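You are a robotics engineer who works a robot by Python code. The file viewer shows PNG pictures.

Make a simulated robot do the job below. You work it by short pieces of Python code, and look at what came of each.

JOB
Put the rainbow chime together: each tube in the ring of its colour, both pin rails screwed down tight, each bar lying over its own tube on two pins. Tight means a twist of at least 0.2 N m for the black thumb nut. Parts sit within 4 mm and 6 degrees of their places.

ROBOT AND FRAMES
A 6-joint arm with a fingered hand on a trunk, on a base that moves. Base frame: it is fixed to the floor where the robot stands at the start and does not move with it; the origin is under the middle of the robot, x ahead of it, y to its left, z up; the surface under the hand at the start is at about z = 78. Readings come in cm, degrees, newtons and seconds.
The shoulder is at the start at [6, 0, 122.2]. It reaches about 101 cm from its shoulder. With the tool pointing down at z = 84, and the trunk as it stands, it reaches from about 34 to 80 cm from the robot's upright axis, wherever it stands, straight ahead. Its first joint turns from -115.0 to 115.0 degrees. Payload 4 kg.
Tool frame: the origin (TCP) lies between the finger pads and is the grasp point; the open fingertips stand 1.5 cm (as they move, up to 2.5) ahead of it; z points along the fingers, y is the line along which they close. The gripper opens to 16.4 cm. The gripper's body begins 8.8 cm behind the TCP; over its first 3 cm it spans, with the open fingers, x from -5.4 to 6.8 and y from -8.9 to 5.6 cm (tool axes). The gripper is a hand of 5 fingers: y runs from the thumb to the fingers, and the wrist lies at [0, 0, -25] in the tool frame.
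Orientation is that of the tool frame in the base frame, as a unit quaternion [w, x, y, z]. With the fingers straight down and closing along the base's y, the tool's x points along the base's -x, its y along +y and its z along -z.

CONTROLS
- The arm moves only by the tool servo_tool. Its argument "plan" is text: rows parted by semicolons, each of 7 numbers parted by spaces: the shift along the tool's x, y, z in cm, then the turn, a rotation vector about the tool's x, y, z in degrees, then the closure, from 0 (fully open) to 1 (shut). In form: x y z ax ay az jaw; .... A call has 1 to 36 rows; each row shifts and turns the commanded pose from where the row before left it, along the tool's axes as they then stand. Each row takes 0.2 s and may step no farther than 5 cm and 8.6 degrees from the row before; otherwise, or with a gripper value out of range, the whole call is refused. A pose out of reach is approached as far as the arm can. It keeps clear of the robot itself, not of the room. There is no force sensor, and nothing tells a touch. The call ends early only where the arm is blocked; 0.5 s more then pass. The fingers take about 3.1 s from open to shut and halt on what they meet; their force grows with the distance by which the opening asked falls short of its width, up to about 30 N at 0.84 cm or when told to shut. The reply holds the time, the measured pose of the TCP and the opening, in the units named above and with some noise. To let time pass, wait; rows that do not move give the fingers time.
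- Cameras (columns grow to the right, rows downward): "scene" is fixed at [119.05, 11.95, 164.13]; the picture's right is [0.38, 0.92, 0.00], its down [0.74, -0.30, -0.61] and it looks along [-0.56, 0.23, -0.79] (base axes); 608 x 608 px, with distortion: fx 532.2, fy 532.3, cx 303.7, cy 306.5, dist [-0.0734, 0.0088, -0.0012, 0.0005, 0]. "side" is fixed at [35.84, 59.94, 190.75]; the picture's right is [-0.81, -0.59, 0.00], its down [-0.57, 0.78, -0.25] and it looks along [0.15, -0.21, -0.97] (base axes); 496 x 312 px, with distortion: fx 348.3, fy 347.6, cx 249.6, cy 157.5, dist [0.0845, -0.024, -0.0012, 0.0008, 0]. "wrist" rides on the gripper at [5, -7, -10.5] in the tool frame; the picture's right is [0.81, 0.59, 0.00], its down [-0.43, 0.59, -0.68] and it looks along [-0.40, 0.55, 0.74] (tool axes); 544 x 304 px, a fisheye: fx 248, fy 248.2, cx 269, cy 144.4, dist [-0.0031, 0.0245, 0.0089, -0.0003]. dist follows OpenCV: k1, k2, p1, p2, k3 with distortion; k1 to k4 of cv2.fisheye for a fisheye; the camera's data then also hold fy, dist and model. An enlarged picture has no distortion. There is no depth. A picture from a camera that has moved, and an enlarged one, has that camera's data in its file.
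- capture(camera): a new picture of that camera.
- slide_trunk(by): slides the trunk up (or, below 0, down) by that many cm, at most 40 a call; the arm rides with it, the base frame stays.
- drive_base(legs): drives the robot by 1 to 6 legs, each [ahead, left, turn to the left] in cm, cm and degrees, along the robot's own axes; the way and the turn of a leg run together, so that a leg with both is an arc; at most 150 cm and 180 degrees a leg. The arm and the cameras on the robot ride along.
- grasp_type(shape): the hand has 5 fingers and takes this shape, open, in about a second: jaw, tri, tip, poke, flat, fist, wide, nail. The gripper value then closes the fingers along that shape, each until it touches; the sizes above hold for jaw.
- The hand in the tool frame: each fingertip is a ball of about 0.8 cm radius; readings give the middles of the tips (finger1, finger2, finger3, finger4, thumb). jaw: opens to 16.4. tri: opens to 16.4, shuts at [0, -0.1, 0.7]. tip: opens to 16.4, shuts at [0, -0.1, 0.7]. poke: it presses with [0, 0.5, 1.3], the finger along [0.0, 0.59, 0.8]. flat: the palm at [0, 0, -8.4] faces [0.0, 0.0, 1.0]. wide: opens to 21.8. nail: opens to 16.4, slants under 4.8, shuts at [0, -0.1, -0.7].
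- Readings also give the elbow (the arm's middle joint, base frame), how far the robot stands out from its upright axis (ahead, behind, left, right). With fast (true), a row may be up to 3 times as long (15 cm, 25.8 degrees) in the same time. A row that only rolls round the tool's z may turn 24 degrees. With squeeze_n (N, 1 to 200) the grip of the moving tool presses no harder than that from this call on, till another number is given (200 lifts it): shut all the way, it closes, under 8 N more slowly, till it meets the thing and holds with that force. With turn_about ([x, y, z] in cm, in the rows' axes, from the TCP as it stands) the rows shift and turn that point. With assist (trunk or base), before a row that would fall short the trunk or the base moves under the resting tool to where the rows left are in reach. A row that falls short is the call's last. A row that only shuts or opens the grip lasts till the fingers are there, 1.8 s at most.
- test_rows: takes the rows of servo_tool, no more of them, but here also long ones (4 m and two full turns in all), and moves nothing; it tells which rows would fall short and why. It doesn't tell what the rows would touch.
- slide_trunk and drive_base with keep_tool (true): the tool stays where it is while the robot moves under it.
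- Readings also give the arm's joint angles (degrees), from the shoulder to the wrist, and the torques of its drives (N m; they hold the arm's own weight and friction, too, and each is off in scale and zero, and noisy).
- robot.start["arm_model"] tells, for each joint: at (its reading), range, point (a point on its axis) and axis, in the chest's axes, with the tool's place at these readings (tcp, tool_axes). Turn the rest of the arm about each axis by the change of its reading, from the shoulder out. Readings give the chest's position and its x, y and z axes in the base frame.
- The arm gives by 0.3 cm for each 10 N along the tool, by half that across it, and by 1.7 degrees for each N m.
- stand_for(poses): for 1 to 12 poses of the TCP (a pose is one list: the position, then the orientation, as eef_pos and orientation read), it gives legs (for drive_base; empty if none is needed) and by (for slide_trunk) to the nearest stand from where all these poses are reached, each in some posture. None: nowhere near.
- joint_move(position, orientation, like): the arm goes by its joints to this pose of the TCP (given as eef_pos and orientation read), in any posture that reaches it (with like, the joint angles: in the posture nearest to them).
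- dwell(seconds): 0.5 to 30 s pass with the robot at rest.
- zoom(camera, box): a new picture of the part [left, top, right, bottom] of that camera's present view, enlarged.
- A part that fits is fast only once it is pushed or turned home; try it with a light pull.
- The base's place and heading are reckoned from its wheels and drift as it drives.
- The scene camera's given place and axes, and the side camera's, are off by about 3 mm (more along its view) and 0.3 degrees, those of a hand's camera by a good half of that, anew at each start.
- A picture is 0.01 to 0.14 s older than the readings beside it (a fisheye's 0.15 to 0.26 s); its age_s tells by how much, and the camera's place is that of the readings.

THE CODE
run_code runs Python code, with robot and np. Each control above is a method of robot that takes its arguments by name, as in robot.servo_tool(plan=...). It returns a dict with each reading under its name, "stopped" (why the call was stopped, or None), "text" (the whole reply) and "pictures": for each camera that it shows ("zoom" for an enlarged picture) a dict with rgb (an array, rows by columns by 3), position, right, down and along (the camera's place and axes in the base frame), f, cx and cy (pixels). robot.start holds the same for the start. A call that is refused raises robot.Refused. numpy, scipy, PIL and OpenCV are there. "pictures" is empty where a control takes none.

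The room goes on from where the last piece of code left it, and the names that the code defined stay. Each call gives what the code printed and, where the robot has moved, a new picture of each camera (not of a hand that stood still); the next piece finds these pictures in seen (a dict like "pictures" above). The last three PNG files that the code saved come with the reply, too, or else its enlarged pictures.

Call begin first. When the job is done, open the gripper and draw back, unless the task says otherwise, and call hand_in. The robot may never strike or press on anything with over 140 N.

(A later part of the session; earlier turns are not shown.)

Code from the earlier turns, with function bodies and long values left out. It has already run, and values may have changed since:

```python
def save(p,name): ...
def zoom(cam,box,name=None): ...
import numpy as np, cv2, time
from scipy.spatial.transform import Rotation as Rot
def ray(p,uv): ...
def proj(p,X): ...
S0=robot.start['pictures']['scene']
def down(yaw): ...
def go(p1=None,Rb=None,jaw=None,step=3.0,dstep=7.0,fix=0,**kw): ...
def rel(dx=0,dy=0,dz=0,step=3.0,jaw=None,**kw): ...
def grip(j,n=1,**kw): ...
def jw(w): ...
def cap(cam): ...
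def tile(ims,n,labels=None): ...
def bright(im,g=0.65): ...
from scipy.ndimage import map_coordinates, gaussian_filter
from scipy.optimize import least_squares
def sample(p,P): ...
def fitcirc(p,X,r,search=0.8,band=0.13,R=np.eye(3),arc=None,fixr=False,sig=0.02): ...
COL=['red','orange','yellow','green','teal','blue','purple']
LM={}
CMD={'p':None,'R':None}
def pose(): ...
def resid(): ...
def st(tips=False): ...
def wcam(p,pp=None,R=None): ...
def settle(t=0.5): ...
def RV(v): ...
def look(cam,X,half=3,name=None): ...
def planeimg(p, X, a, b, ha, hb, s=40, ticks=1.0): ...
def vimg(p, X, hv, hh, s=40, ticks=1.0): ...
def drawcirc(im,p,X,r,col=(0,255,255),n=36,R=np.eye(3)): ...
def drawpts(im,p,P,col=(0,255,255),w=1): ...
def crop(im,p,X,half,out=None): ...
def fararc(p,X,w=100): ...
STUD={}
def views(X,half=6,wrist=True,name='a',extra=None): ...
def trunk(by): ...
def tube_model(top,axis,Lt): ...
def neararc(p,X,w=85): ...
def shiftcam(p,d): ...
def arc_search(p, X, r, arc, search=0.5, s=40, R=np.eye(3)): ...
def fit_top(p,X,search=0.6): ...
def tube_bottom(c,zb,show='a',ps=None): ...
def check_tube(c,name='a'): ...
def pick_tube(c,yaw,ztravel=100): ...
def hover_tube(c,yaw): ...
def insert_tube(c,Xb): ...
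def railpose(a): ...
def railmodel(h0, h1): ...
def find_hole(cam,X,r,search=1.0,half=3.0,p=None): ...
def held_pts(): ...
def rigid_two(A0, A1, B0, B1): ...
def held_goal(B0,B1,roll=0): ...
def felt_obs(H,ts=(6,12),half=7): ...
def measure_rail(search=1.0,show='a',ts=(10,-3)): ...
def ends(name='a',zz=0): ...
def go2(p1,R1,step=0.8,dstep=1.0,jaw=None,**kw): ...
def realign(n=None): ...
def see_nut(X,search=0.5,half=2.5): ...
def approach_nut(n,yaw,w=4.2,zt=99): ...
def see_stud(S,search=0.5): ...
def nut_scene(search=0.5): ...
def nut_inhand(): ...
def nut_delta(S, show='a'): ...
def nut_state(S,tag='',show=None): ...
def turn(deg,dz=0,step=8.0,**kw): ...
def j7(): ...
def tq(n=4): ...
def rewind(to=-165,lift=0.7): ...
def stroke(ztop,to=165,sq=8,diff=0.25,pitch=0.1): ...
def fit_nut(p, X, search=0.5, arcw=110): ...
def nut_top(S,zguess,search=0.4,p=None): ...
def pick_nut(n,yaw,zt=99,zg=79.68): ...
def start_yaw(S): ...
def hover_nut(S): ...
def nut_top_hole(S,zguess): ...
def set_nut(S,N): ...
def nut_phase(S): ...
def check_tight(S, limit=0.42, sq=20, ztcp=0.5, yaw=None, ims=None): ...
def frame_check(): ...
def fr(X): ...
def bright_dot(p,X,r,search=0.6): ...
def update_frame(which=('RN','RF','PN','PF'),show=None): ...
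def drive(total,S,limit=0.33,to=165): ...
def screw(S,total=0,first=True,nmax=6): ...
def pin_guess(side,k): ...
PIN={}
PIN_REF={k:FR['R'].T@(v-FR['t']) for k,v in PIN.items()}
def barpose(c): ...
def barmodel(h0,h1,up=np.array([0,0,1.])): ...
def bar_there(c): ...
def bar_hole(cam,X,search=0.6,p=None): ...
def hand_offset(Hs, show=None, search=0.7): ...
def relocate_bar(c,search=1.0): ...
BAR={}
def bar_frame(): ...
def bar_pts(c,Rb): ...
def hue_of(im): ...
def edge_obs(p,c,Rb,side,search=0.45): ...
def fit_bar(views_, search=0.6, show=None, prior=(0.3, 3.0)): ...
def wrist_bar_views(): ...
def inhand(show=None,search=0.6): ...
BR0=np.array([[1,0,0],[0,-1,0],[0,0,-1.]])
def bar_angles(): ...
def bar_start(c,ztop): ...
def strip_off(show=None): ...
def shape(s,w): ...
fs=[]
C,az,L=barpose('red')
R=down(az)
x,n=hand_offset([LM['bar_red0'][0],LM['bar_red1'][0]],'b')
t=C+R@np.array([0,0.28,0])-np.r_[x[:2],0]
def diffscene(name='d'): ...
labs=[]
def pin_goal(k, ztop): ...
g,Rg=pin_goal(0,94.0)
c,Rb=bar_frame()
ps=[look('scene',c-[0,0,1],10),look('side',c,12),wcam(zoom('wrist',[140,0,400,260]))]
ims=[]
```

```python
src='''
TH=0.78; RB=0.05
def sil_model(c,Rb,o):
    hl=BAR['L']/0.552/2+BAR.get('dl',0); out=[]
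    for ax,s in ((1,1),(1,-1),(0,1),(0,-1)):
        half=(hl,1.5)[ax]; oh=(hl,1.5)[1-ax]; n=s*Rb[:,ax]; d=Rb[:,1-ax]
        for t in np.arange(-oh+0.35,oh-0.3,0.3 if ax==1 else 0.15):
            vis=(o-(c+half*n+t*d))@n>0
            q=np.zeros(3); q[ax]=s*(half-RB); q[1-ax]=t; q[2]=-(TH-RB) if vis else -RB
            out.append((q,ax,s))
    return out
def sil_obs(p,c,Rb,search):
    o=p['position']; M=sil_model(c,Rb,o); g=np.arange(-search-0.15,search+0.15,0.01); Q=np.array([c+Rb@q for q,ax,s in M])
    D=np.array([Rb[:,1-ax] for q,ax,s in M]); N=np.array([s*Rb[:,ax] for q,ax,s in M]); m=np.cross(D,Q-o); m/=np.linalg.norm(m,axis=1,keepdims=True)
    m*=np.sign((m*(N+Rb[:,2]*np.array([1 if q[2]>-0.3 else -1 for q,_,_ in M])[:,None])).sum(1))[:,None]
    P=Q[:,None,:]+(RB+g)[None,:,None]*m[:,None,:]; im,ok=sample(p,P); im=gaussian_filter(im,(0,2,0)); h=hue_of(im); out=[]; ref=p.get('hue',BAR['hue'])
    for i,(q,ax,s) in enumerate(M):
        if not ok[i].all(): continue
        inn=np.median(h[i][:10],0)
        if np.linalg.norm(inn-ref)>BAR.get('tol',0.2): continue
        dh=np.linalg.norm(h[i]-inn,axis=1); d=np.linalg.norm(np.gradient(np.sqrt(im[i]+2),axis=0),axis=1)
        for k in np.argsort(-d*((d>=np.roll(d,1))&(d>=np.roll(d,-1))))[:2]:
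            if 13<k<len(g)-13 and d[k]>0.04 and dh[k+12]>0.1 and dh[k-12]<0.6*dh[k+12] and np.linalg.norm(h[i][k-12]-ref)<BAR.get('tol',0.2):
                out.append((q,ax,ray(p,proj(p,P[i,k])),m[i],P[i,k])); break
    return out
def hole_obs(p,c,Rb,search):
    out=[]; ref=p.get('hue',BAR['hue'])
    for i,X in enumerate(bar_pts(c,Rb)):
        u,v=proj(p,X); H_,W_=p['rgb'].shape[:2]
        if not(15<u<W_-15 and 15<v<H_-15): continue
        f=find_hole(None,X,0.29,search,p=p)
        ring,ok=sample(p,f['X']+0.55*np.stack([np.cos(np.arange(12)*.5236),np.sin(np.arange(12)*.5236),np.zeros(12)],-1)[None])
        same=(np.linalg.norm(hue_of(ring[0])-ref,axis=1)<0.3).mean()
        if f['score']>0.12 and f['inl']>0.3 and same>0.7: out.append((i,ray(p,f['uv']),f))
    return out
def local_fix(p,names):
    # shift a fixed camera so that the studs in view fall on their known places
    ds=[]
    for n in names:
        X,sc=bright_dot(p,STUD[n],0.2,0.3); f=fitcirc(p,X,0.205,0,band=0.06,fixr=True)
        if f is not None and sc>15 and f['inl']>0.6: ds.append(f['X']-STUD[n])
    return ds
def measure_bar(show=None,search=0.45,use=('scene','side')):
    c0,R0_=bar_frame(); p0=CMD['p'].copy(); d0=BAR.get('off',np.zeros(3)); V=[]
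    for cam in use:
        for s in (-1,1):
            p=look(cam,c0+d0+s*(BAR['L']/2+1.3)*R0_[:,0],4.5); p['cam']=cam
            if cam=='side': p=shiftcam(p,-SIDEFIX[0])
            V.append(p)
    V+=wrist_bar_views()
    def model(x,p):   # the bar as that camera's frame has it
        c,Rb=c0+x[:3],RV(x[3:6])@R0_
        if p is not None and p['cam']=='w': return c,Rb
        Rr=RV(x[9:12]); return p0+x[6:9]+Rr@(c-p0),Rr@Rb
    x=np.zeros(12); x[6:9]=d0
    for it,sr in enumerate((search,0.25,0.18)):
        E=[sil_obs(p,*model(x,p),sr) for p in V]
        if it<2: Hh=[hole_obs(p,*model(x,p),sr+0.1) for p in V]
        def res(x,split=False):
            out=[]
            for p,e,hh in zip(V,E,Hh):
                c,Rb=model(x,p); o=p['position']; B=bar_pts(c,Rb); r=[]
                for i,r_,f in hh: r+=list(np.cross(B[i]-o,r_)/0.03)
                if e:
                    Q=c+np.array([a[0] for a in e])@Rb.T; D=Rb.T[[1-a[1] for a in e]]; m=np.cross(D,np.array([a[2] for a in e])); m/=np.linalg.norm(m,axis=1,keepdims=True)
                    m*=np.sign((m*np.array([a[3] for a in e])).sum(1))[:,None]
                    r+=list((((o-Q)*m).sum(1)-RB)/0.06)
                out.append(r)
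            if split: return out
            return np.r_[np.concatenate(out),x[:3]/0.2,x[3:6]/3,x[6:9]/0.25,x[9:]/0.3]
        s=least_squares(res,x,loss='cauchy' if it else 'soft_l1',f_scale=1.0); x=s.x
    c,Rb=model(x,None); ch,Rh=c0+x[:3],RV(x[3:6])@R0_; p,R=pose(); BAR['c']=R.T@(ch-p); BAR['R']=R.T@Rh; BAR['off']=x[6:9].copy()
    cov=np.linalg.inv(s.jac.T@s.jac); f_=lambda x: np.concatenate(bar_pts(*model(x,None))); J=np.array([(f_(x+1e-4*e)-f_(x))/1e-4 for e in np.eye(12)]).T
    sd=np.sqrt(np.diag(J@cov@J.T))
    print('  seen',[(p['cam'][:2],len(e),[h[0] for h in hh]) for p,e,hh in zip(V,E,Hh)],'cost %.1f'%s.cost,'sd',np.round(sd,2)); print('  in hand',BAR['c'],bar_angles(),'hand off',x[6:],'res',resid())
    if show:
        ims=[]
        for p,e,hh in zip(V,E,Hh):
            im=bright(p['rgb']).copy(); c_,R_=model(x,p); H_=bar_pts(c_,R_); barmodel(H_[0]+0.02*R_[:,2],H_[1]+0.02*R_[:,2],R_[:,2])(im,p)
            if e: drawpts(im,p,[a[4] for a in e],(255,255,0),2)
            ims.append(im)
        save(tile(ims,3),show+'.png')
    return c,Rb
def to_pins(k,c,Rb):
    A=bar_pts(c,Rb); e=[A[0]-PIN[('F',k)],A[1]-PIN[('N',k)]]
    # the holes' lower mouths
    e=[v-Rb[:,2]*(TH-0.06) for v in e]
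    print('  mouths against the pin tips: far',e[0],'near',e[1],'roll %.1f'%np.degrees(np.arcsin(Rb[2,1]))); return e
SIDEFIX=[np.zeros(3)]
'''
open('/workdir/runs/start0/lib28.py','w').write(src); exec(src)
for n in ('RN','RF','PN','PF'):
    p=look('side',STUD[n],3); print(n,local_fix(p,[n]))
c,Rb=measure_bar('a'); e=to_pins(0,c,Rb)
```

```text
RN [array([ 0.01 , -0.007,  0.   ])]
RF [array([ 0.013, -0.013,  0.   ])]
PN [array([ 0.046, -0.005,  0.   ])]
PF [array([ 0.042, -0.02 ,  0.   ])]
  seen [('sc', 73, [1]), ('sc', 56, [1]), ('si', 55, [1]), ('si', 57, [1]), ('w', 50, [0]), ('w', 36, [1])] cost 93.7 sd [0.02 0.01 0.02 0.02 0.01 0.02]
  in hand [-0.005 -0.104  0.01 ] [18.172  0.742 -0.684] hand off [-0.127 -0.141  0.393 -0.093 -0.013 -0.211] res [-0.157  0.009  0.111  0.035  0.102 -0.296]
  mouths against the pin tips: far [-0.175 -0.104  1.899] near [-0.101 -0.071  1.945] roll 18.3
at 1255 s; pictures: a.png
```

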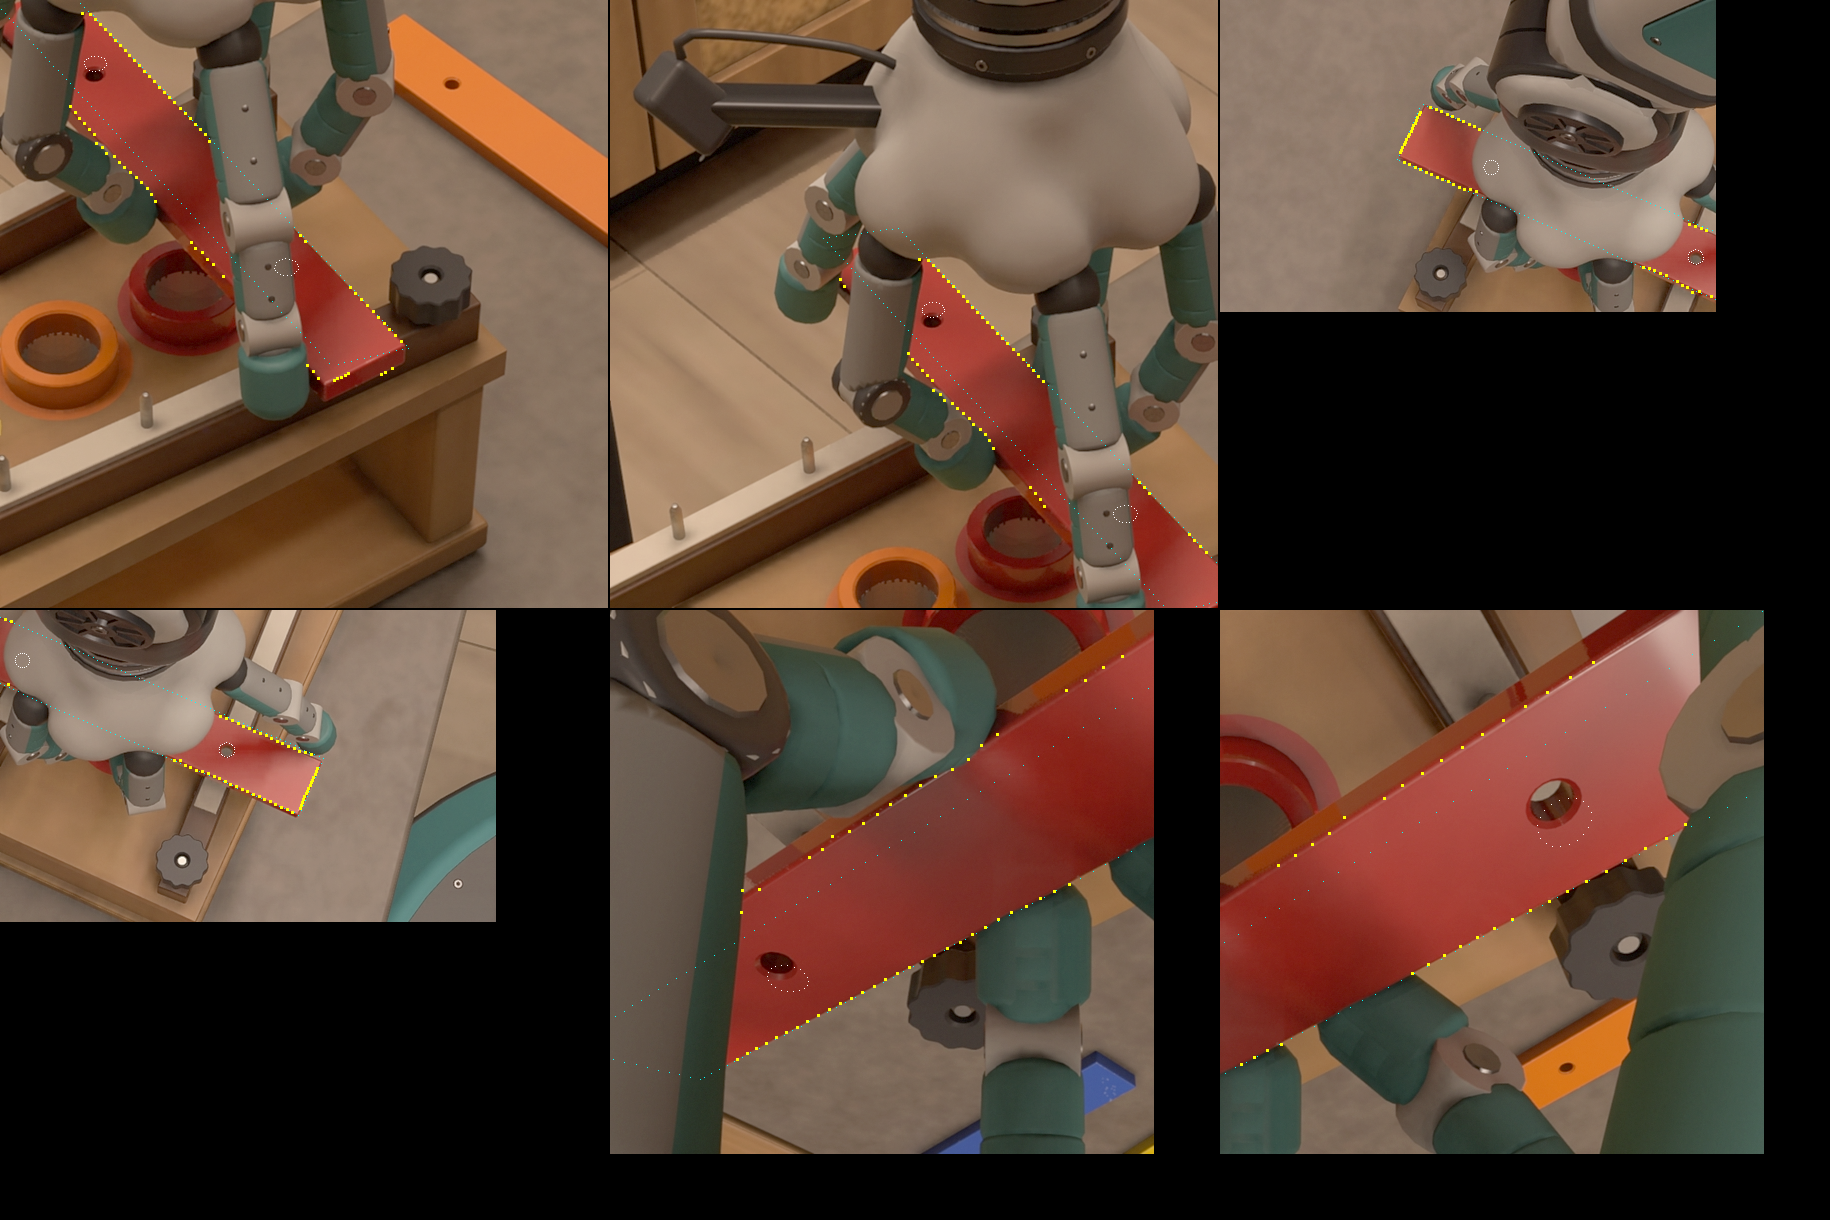

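```python
src=src.replace("            out.append((q,ax,s))\n","            if not vis: out.append((q,ax,s))\n").replace("np.cross(B[i]-o,r_)/0.03)","np.cross(B[i]-o,r_)/0.03)*2").replace("-RB)/0.06)","-RB)/0.08)")
open('/workdir/runs/start0/lib28.py','w').write(src); exec(src)
SIDEFIX[0]=np.array([0.01,-0.01,0])
BAR['c']=np.array([0,-0.4,0.17]); BAR['R']=BR0.copy(); BAR['off']=np.array([-.1,0,.1])
c,Rb=measure_bar('a'); e=to_pins(0,c,Rb)
c,Rb=measure_bar(None,use=('scene',)); e=to_pins(0,c,Rb)
c,Rb=measure_bar(None); e=to_pins(0,c,Rb)
```

```text
seen [('sc', 36, [1]), ('sc', 34, [1]), ('si', 30, [1]), ('si', 16, [1]), ('w', 28, [0]), ('w', 20, [1])] cost 5.7 sd [0.01 0.02 0.03 0.01 0.01 0.02]
  in hand [-0.018 -0.364  0.183] [ 1.544  0.158 -0.07 ] hand off [-0.178  0.013  0.173 -0.014  0.04  -0.114] res [-0.157  0.009  0.111  0.035  0.102 -0.296]
  mouths against the pin tips: far [-0.19  -0.018  1.529] near [-0.131  0.088  1.452] roll 1.5
  seen [('sc', 37, [1]), ('sc', 31, [1]), ('w', 28, [0]), ('w', 20, [1])] cost 2.7 sd [0.42 0.13 0.34 0.43 0.15 0.41]
  in hand [-0.034 -0.354  0.194] [ 1.674  0.218 -0.109] hand off [-0.23   0.01   0.154 -0.015  0.046 -0.12 ] res [-0.157  0.009  0.111  0.035  0.102 -0.296]
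  mouths against the pin tips: far [-0.229 -0.006  1.493] near [-0.168  0.094  1.429] roll 1.7
  seen [('sc', 37, [1]), ('sc', 31, [1]), ('si', 31, [1]), ('si', 14, [1]), ('w', 28, [0]), ('w', 20, [1])] cost 6.2 sd [0.01 0.02 0.03 0.01 0.01 0.02]
  in hand [-0.018 -0.362  0.184] [ 1.632  0.174 -0.073] hand off [-0.178  0.011  0.175 -0.009  0.041 -0.118] res [-0.157  0.009  0.111  0.035  0.102 -0.296]
  mouths against the pin tips: far [-0.191 -0.02   1.528] near [-0.132  0.087  1.454] roll 1.6
at 1255 s; pictures: a.png
```

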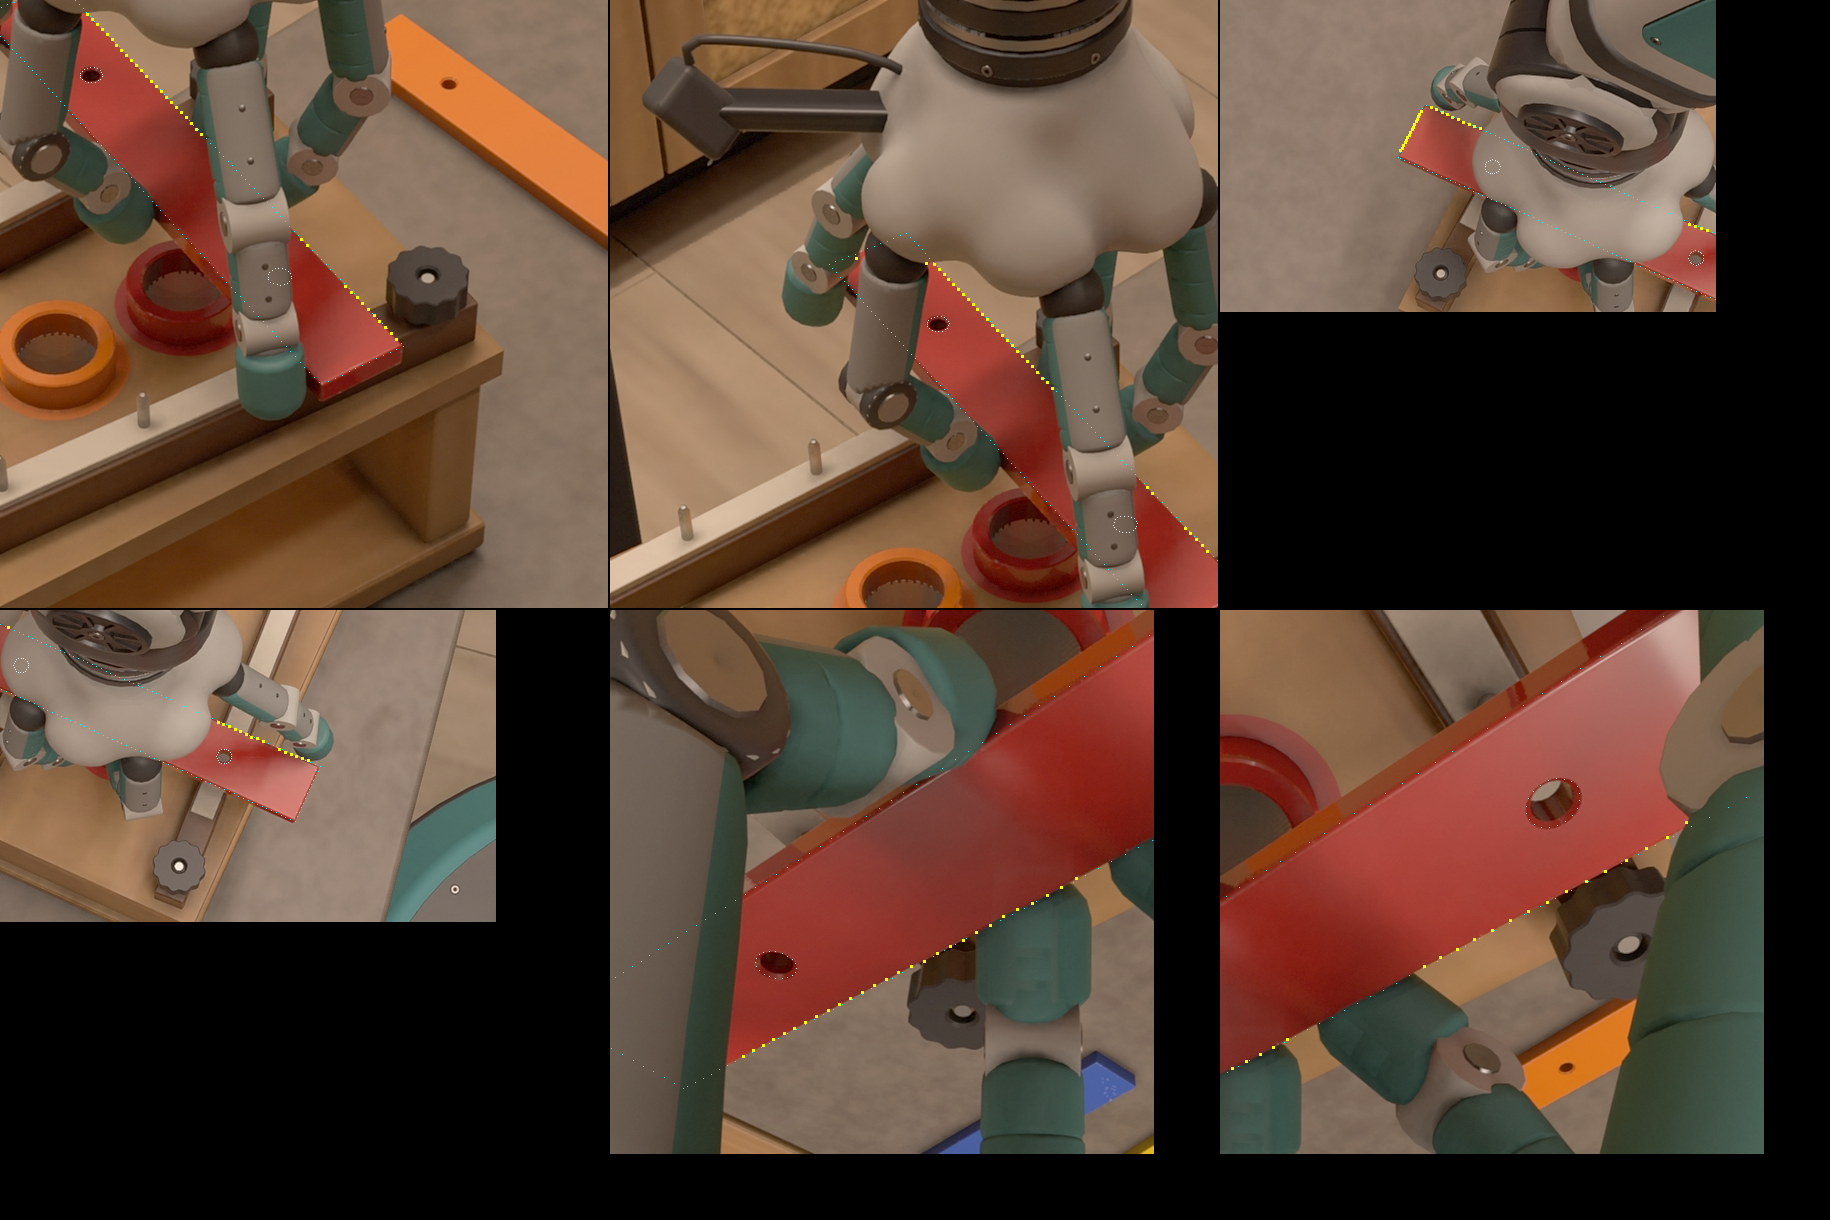

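```python
src2='''
def correct(k,c,Rb,h,gain=1.0,step=0.4):
    # bring the holes' lower mouths to height h over the pin tips
    A=[a-Rb[:,2]*(TH-0.06) for a in bar_pts(c,Rb)]; F,N=PIN[('F',k)],PIN[('N',k)]
    dR=rigid_two(A[0],A[1],np.r_[F[:2],0],np.r_[N[:2],0]); rv=Rot.from_matrix(dR).as_rotvec()*gain
    if np.degrees(np.linalg.norm(rv))>4: raise RuntimeError('odd turn')
    dR=Rot.from_rotvec(rv).as_matrix(); m=(A[0]+A[1])/2; t=(F+N)/2+[0,0,h]; d=t-m; d[:2]*=gain
    if np.linalg.norm(d[:2])>0.7: raise RuntimeError('odd shift')
    p,R=pose(); pt=p+BAR['off']; go2(p+d+(dR@(pt-m)-(pt-m)),dR@R,step=step); settle()
'''
open('/workdir/runs/start0/lib29.py','w').write(src2); exec(src2)
correct(0,c,Rb,0.4); c,Rb=measure_bar('a',0.35); e=to_pins(0,c,Rb); st(True)
```

```text
seen [('sc', 37, [1]), ('sc', 35, [1]), ('si', 32, [1]), ('si', 15, [1]), ('w', 28, [0]), ('w', 21, [1])] cost 6.5 sd [0.01 0.02 0.03 0.01 0.01 0.02]
  in hand [-0.013 -0.357  0.186] [ 1.401 -0.081 -0.101] hand off [-0.109  0.036  0.152 -0.006  0.037 -0.104] res [-0.163  0.082  0.112  0.1   -0.119 -0.321]
  mouths against the pin tips: far [0.026 0.03  0.393] near [0.105 0.037 0.357] roll 1.4
t 1256.9 cmd [51.433 38.218 93.078] yaw 11.80 res [-0.163  0.082  0.112  0.1   -0.119 -0.321] w 3.03 q [0.4, 24.8, 0.0, 128.6, 0.0, 26.1, -81.7] cz 122.26
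  tips [[8.96, -2.78, 0.53], [1.25, 1.75, 0.69], [-1.31, 1.7, 0.6], [-8.86, -2.93, 0.53], [0.03, -2.36, 0.62]] tq [-0.41, -16.74, 0.12, -5.41, 0.15, -0.06, -0.07]
at 1257 s; pictures: scene, wrist, side, a.png
```

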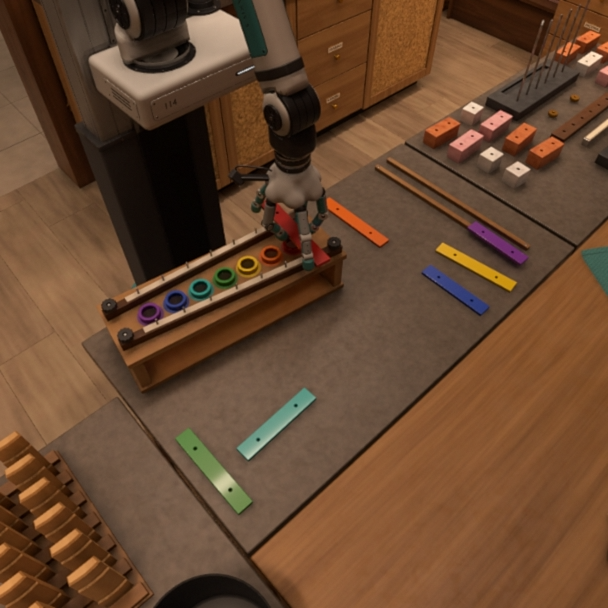

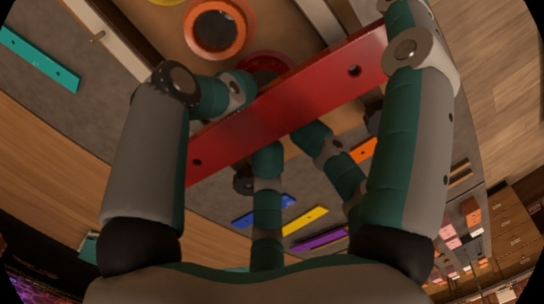

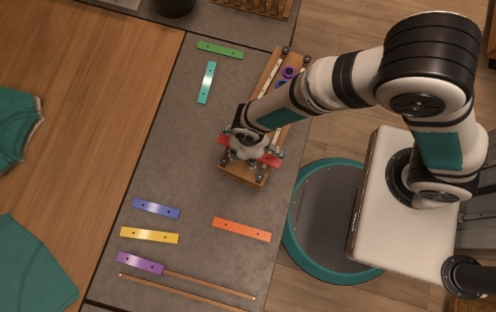

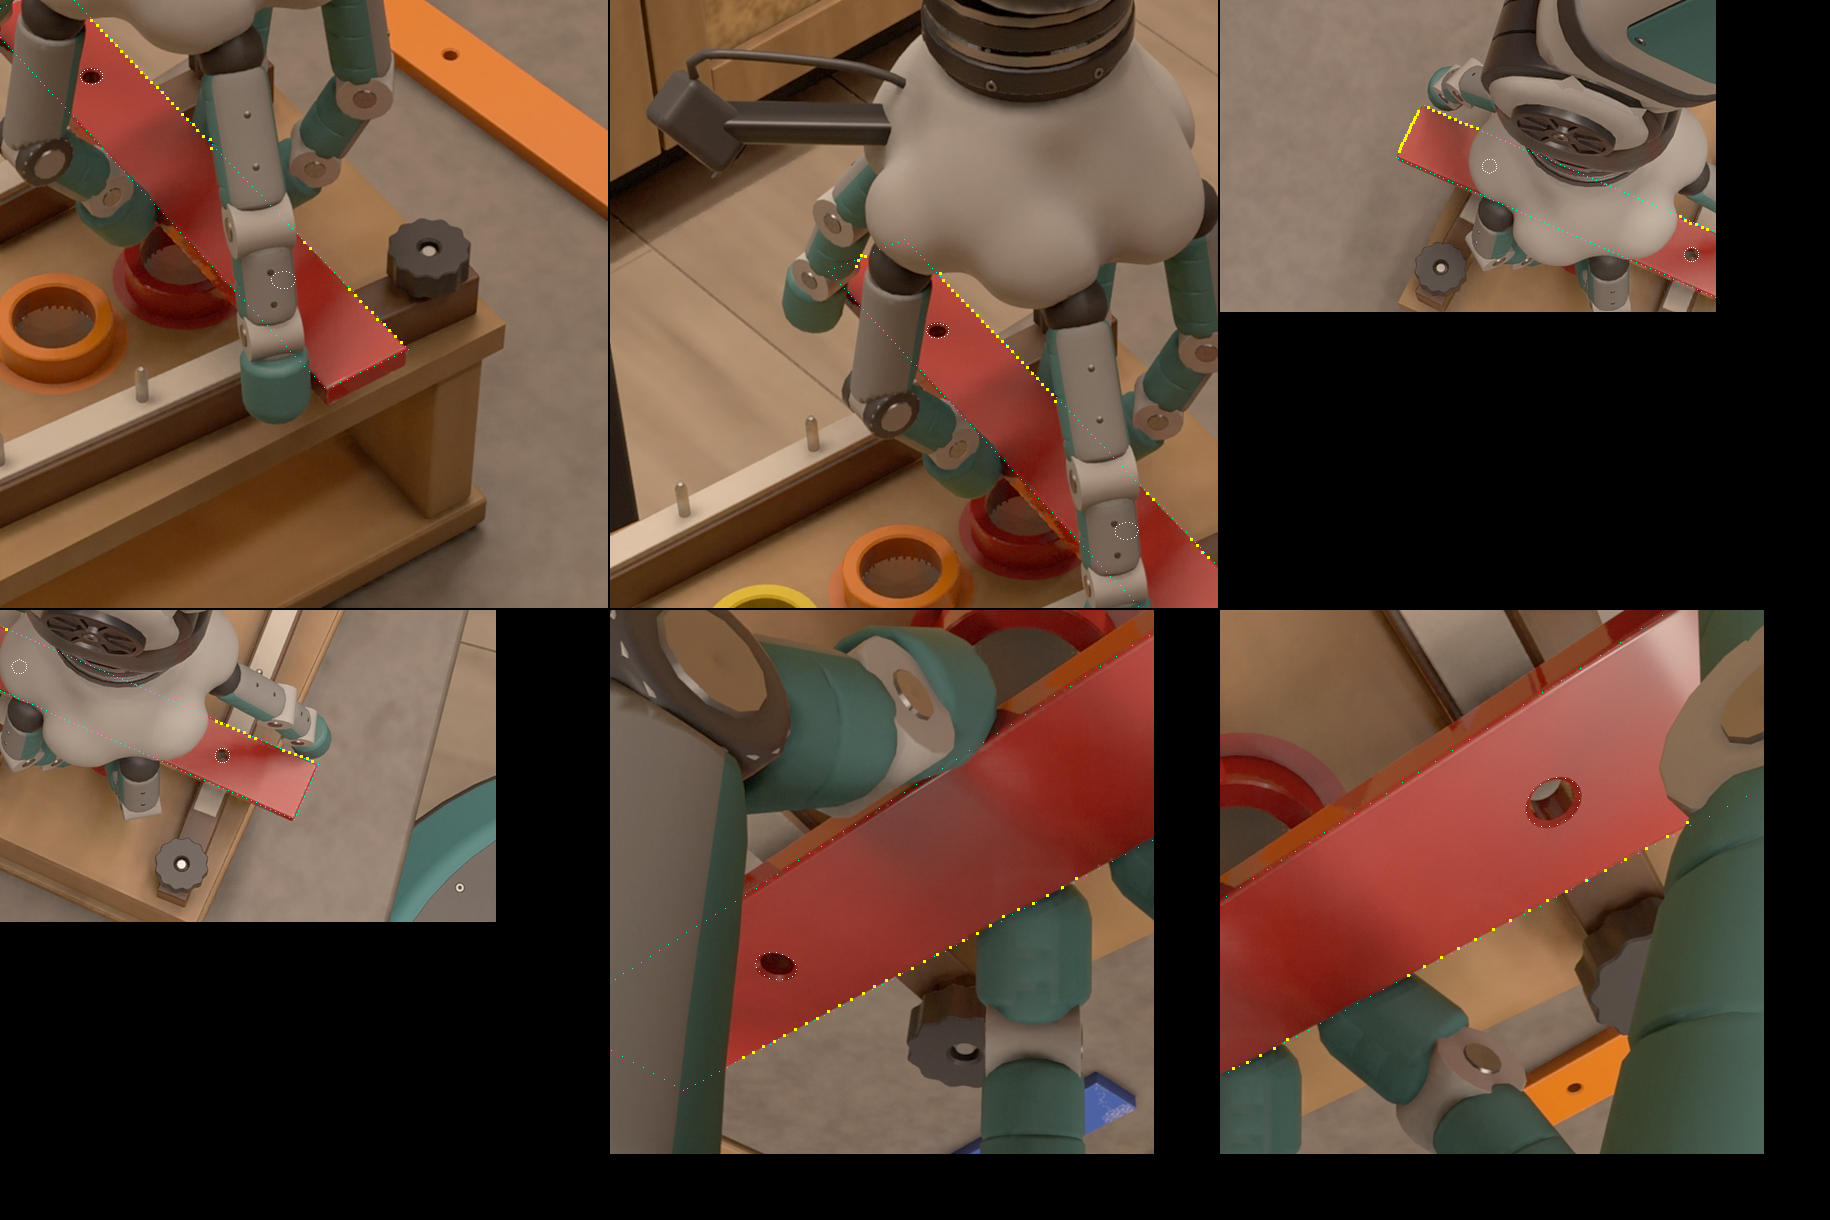

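```python
correct(0,c,Rb,0.1,step=0.15); rel(dz=-0.6,step=0.12); settle(); c,Rb=measure_bar('a',0.35); e=to_pins(0,c,Rb); st(True)
```

```text
seen [('sc', 33, [1]), ('sc', 28, [1]), ('si', 31, [1]), ('si', 20, [1]), ('w', 14, [0]), ('w', 19, [1])] cost 11.8 sd [0.01 0.02 0.03 0.01 0.01 0.02]
  in hand [-0.023 -0.286  0.239] [ 3.913  0.833 -0.232] hand off [-0.193  0.053  0.262 -0.023  0.054 -0.152] res [-0.132  0.034  0.248  0.231 -0.019 -0.275]
  mouths against the pin tips: far [-0.133  0.049 -0.539] near [-0.052  0.055 -0.345] roll 3.9
t 1260.1 cmd [51.372 38.186 92.202] yaw 11.75 res [-0.132  0.034  0.248  0.231 -0.019 -0.275] w 3.03 q [0.5, 26.0, 0.0, 128.4, 0.6, 25.5, -82.5] cz 122.26
  tips [[8.96, -2.78, 0.53], [1.2, 1.43, 0.58], [-1.21, 1.62, 0.56], [-8.86, -2.93, 0.53], [-0.03, -2.02, 0.45]] tq [-0.07, -17.17, 0.55, -5.81, 0.17, 0.0, 0.01]
at 1260 s; pictures: scene, wrist, side, a.png
```

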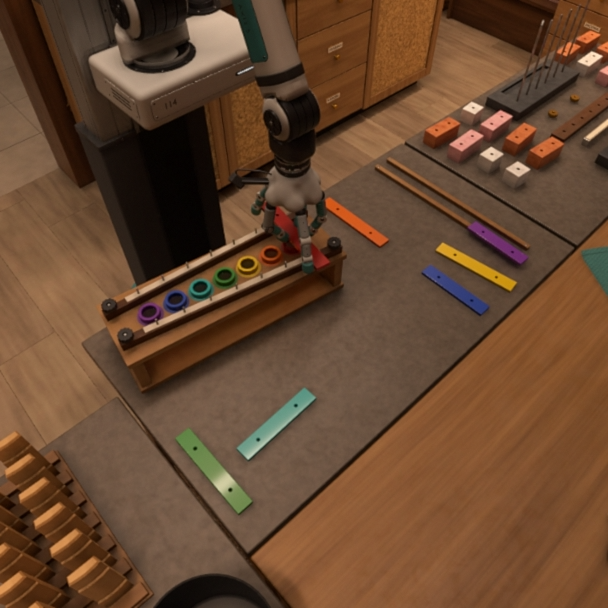

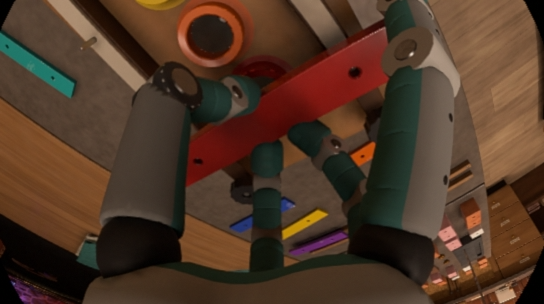

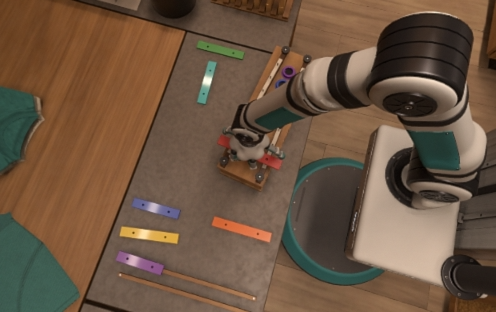

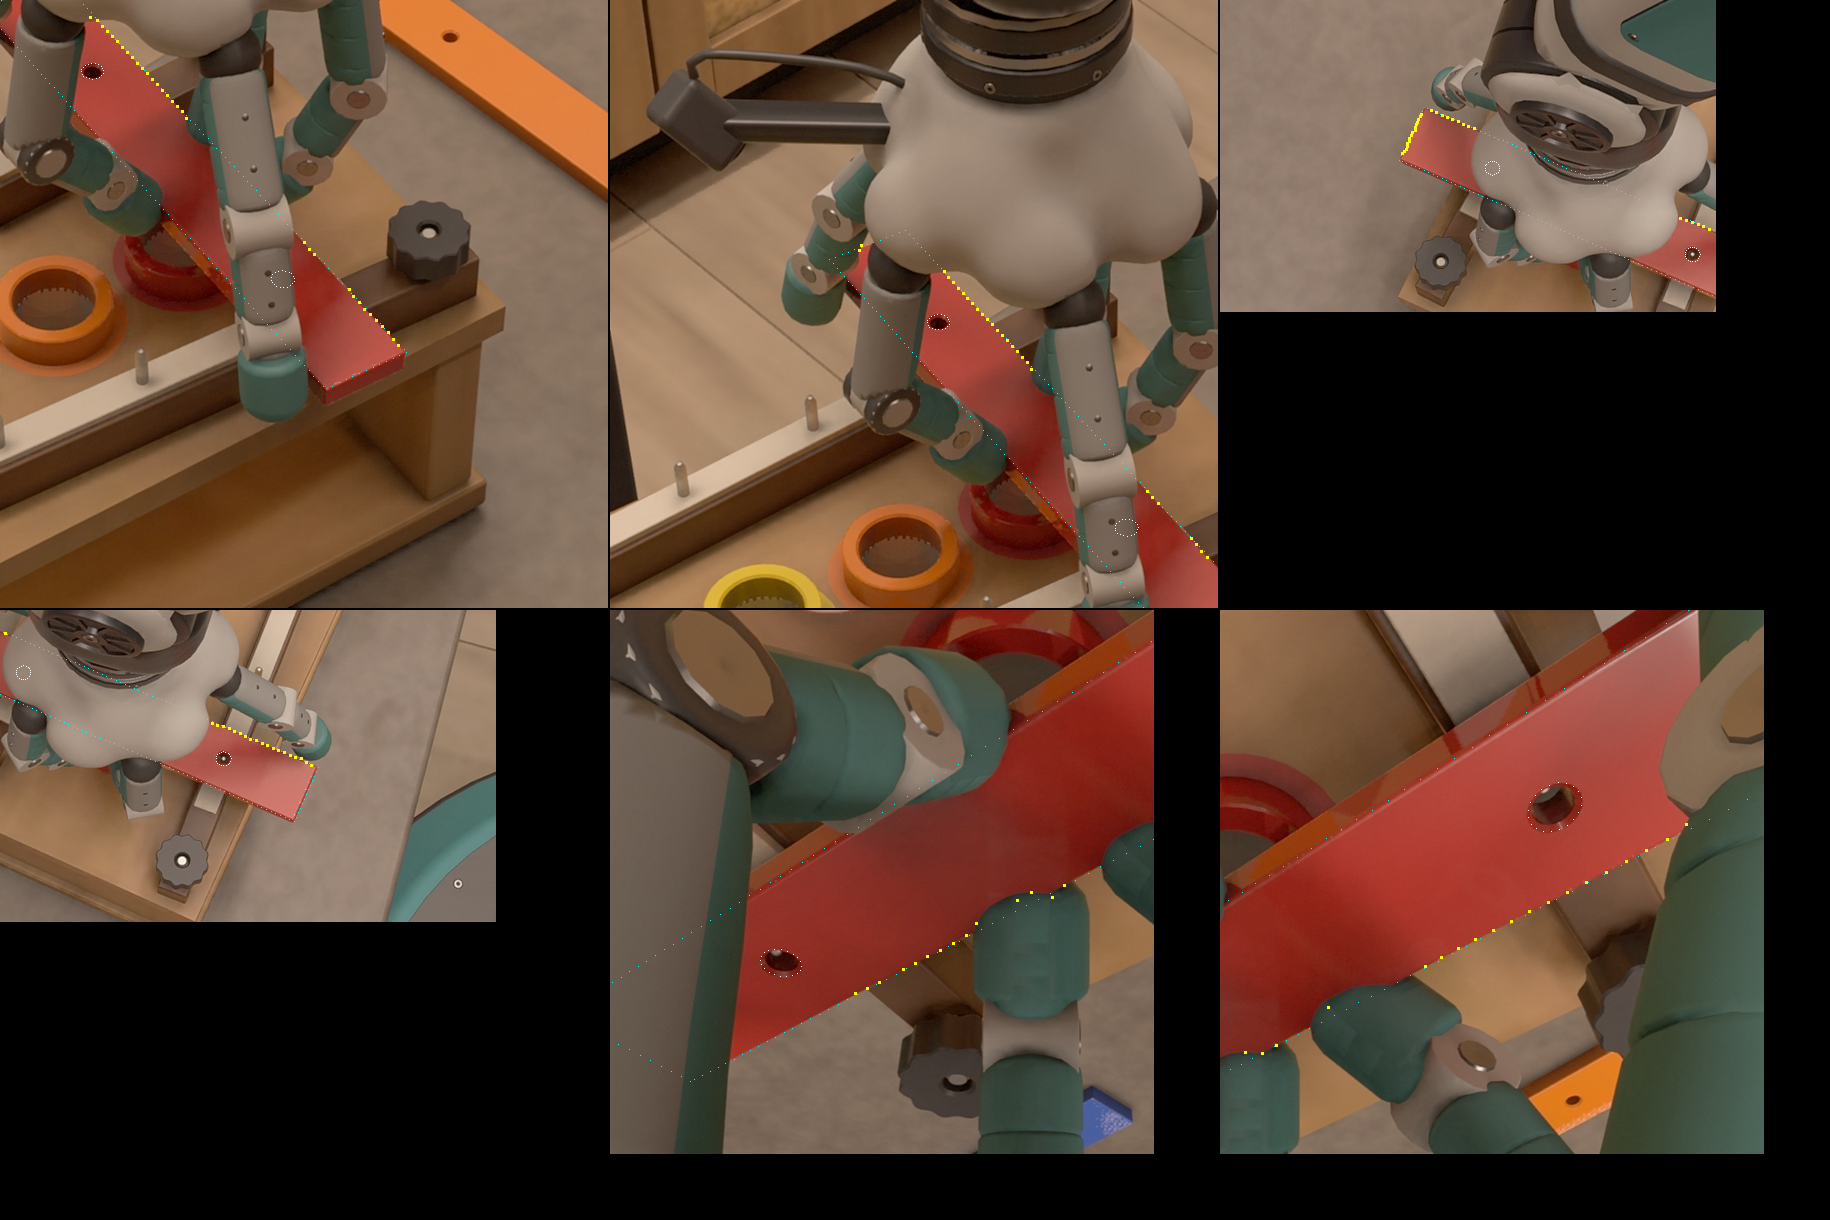

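```python
rel(0.05,-0.03,-0.55,step=0.14); settle(); st(True); c,Rb=measure_bar('b',0.35); e=to_pins(0,c,Rb)
grip(jw(4.0)); settle(); st(True); rel(dz=2.5,step=0.7); rel(dz=4,step=2); settle()
def seated(k,show='a'):
    F,N=PIN[('F',k)],PIN[('N',k)]; m=(F+N)/2; d=(F-N)/np.linalg.norm(F-N); L=barpose(COL[k])[2]
    H=[np.r_[m[:2],91.28]+s*d*L/2 for s in (1,-1)]; ex=barmodel(H[0],H[1]); ims=[]
    for cam in ('scene','side','wrist'):
        p=look(cam,np.r_[m[:2],91.3],10.5 if cam!='side' else 14); im=bright(p['rgb']).copy(); ex(im,p); ims.append(im)
    save(tile(ims,3),show+'.png')
seated(0)
```

```text
t 1261.8 cmd [51.422 38.156 91.652] yaw 11.75 res [-0.132  0.064  0.248  0.219  0.095 -0.161] w 3.04 q [0.6, 27.1, 0.0, 128.0, 0.7, 24.8, -82.5] cz 122.26
  tips [[8.96, -2.78, 0.53], [1.17, 1.53, 0.51], [-1.11, 1.54, 0.6], [-8.86, -2.93, 0.53], [-0.03, -2.02, 0.45]] tq [-0.6, -17.42, 0.63, -5.76, 0.18, -0.16, -0.07]
  seen [('sc', 32, [1]), ('sc', 29, [1]), ('si', 32, [1]), ('si', 20, [1]), ('w', 7, [0]), ('w', 22, [1])] cost 20.5 sd [0.02 0.02 0.03 0.02 0.02 0.03]
  in hand [-0.029 -0.336  0.177] [ 3.353  1.115 -0.103] hand off [-0.147  0.147  0.155 -0.027  0.052 -0.109] res [-0.132  0.064  0.248  0.219  0.095 -0.161]
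  mouths against the pin tips: far [-0.026  0.064 -1.16 ] near [ 0.053  0.087 -0.913] roll 3.4
t 1263.8 cmd [51.422 38.156 91.652] yaw 11.75 res [-0.092  0.064  0.188  0.231 -0.019 -0.161] w 3.85 q [0.5, 27.1, 0.0, 128.1, 0.7, 24.7, -82.5] cz 122.26
  tips [[11.24, -3.7, -0.95], [1.58, 2.18, 0.74], [-1.58, 2.17, 0.67], [-11.06, -3.6, -0.88], [-0.02, -2.68, 0.7]] tq [-0.33, -16.58, 0.77, -5.17, 0.18, 0.02, -0.09]
at 1266 s; pictures: scene, wrist, side, b.png, a.png
```

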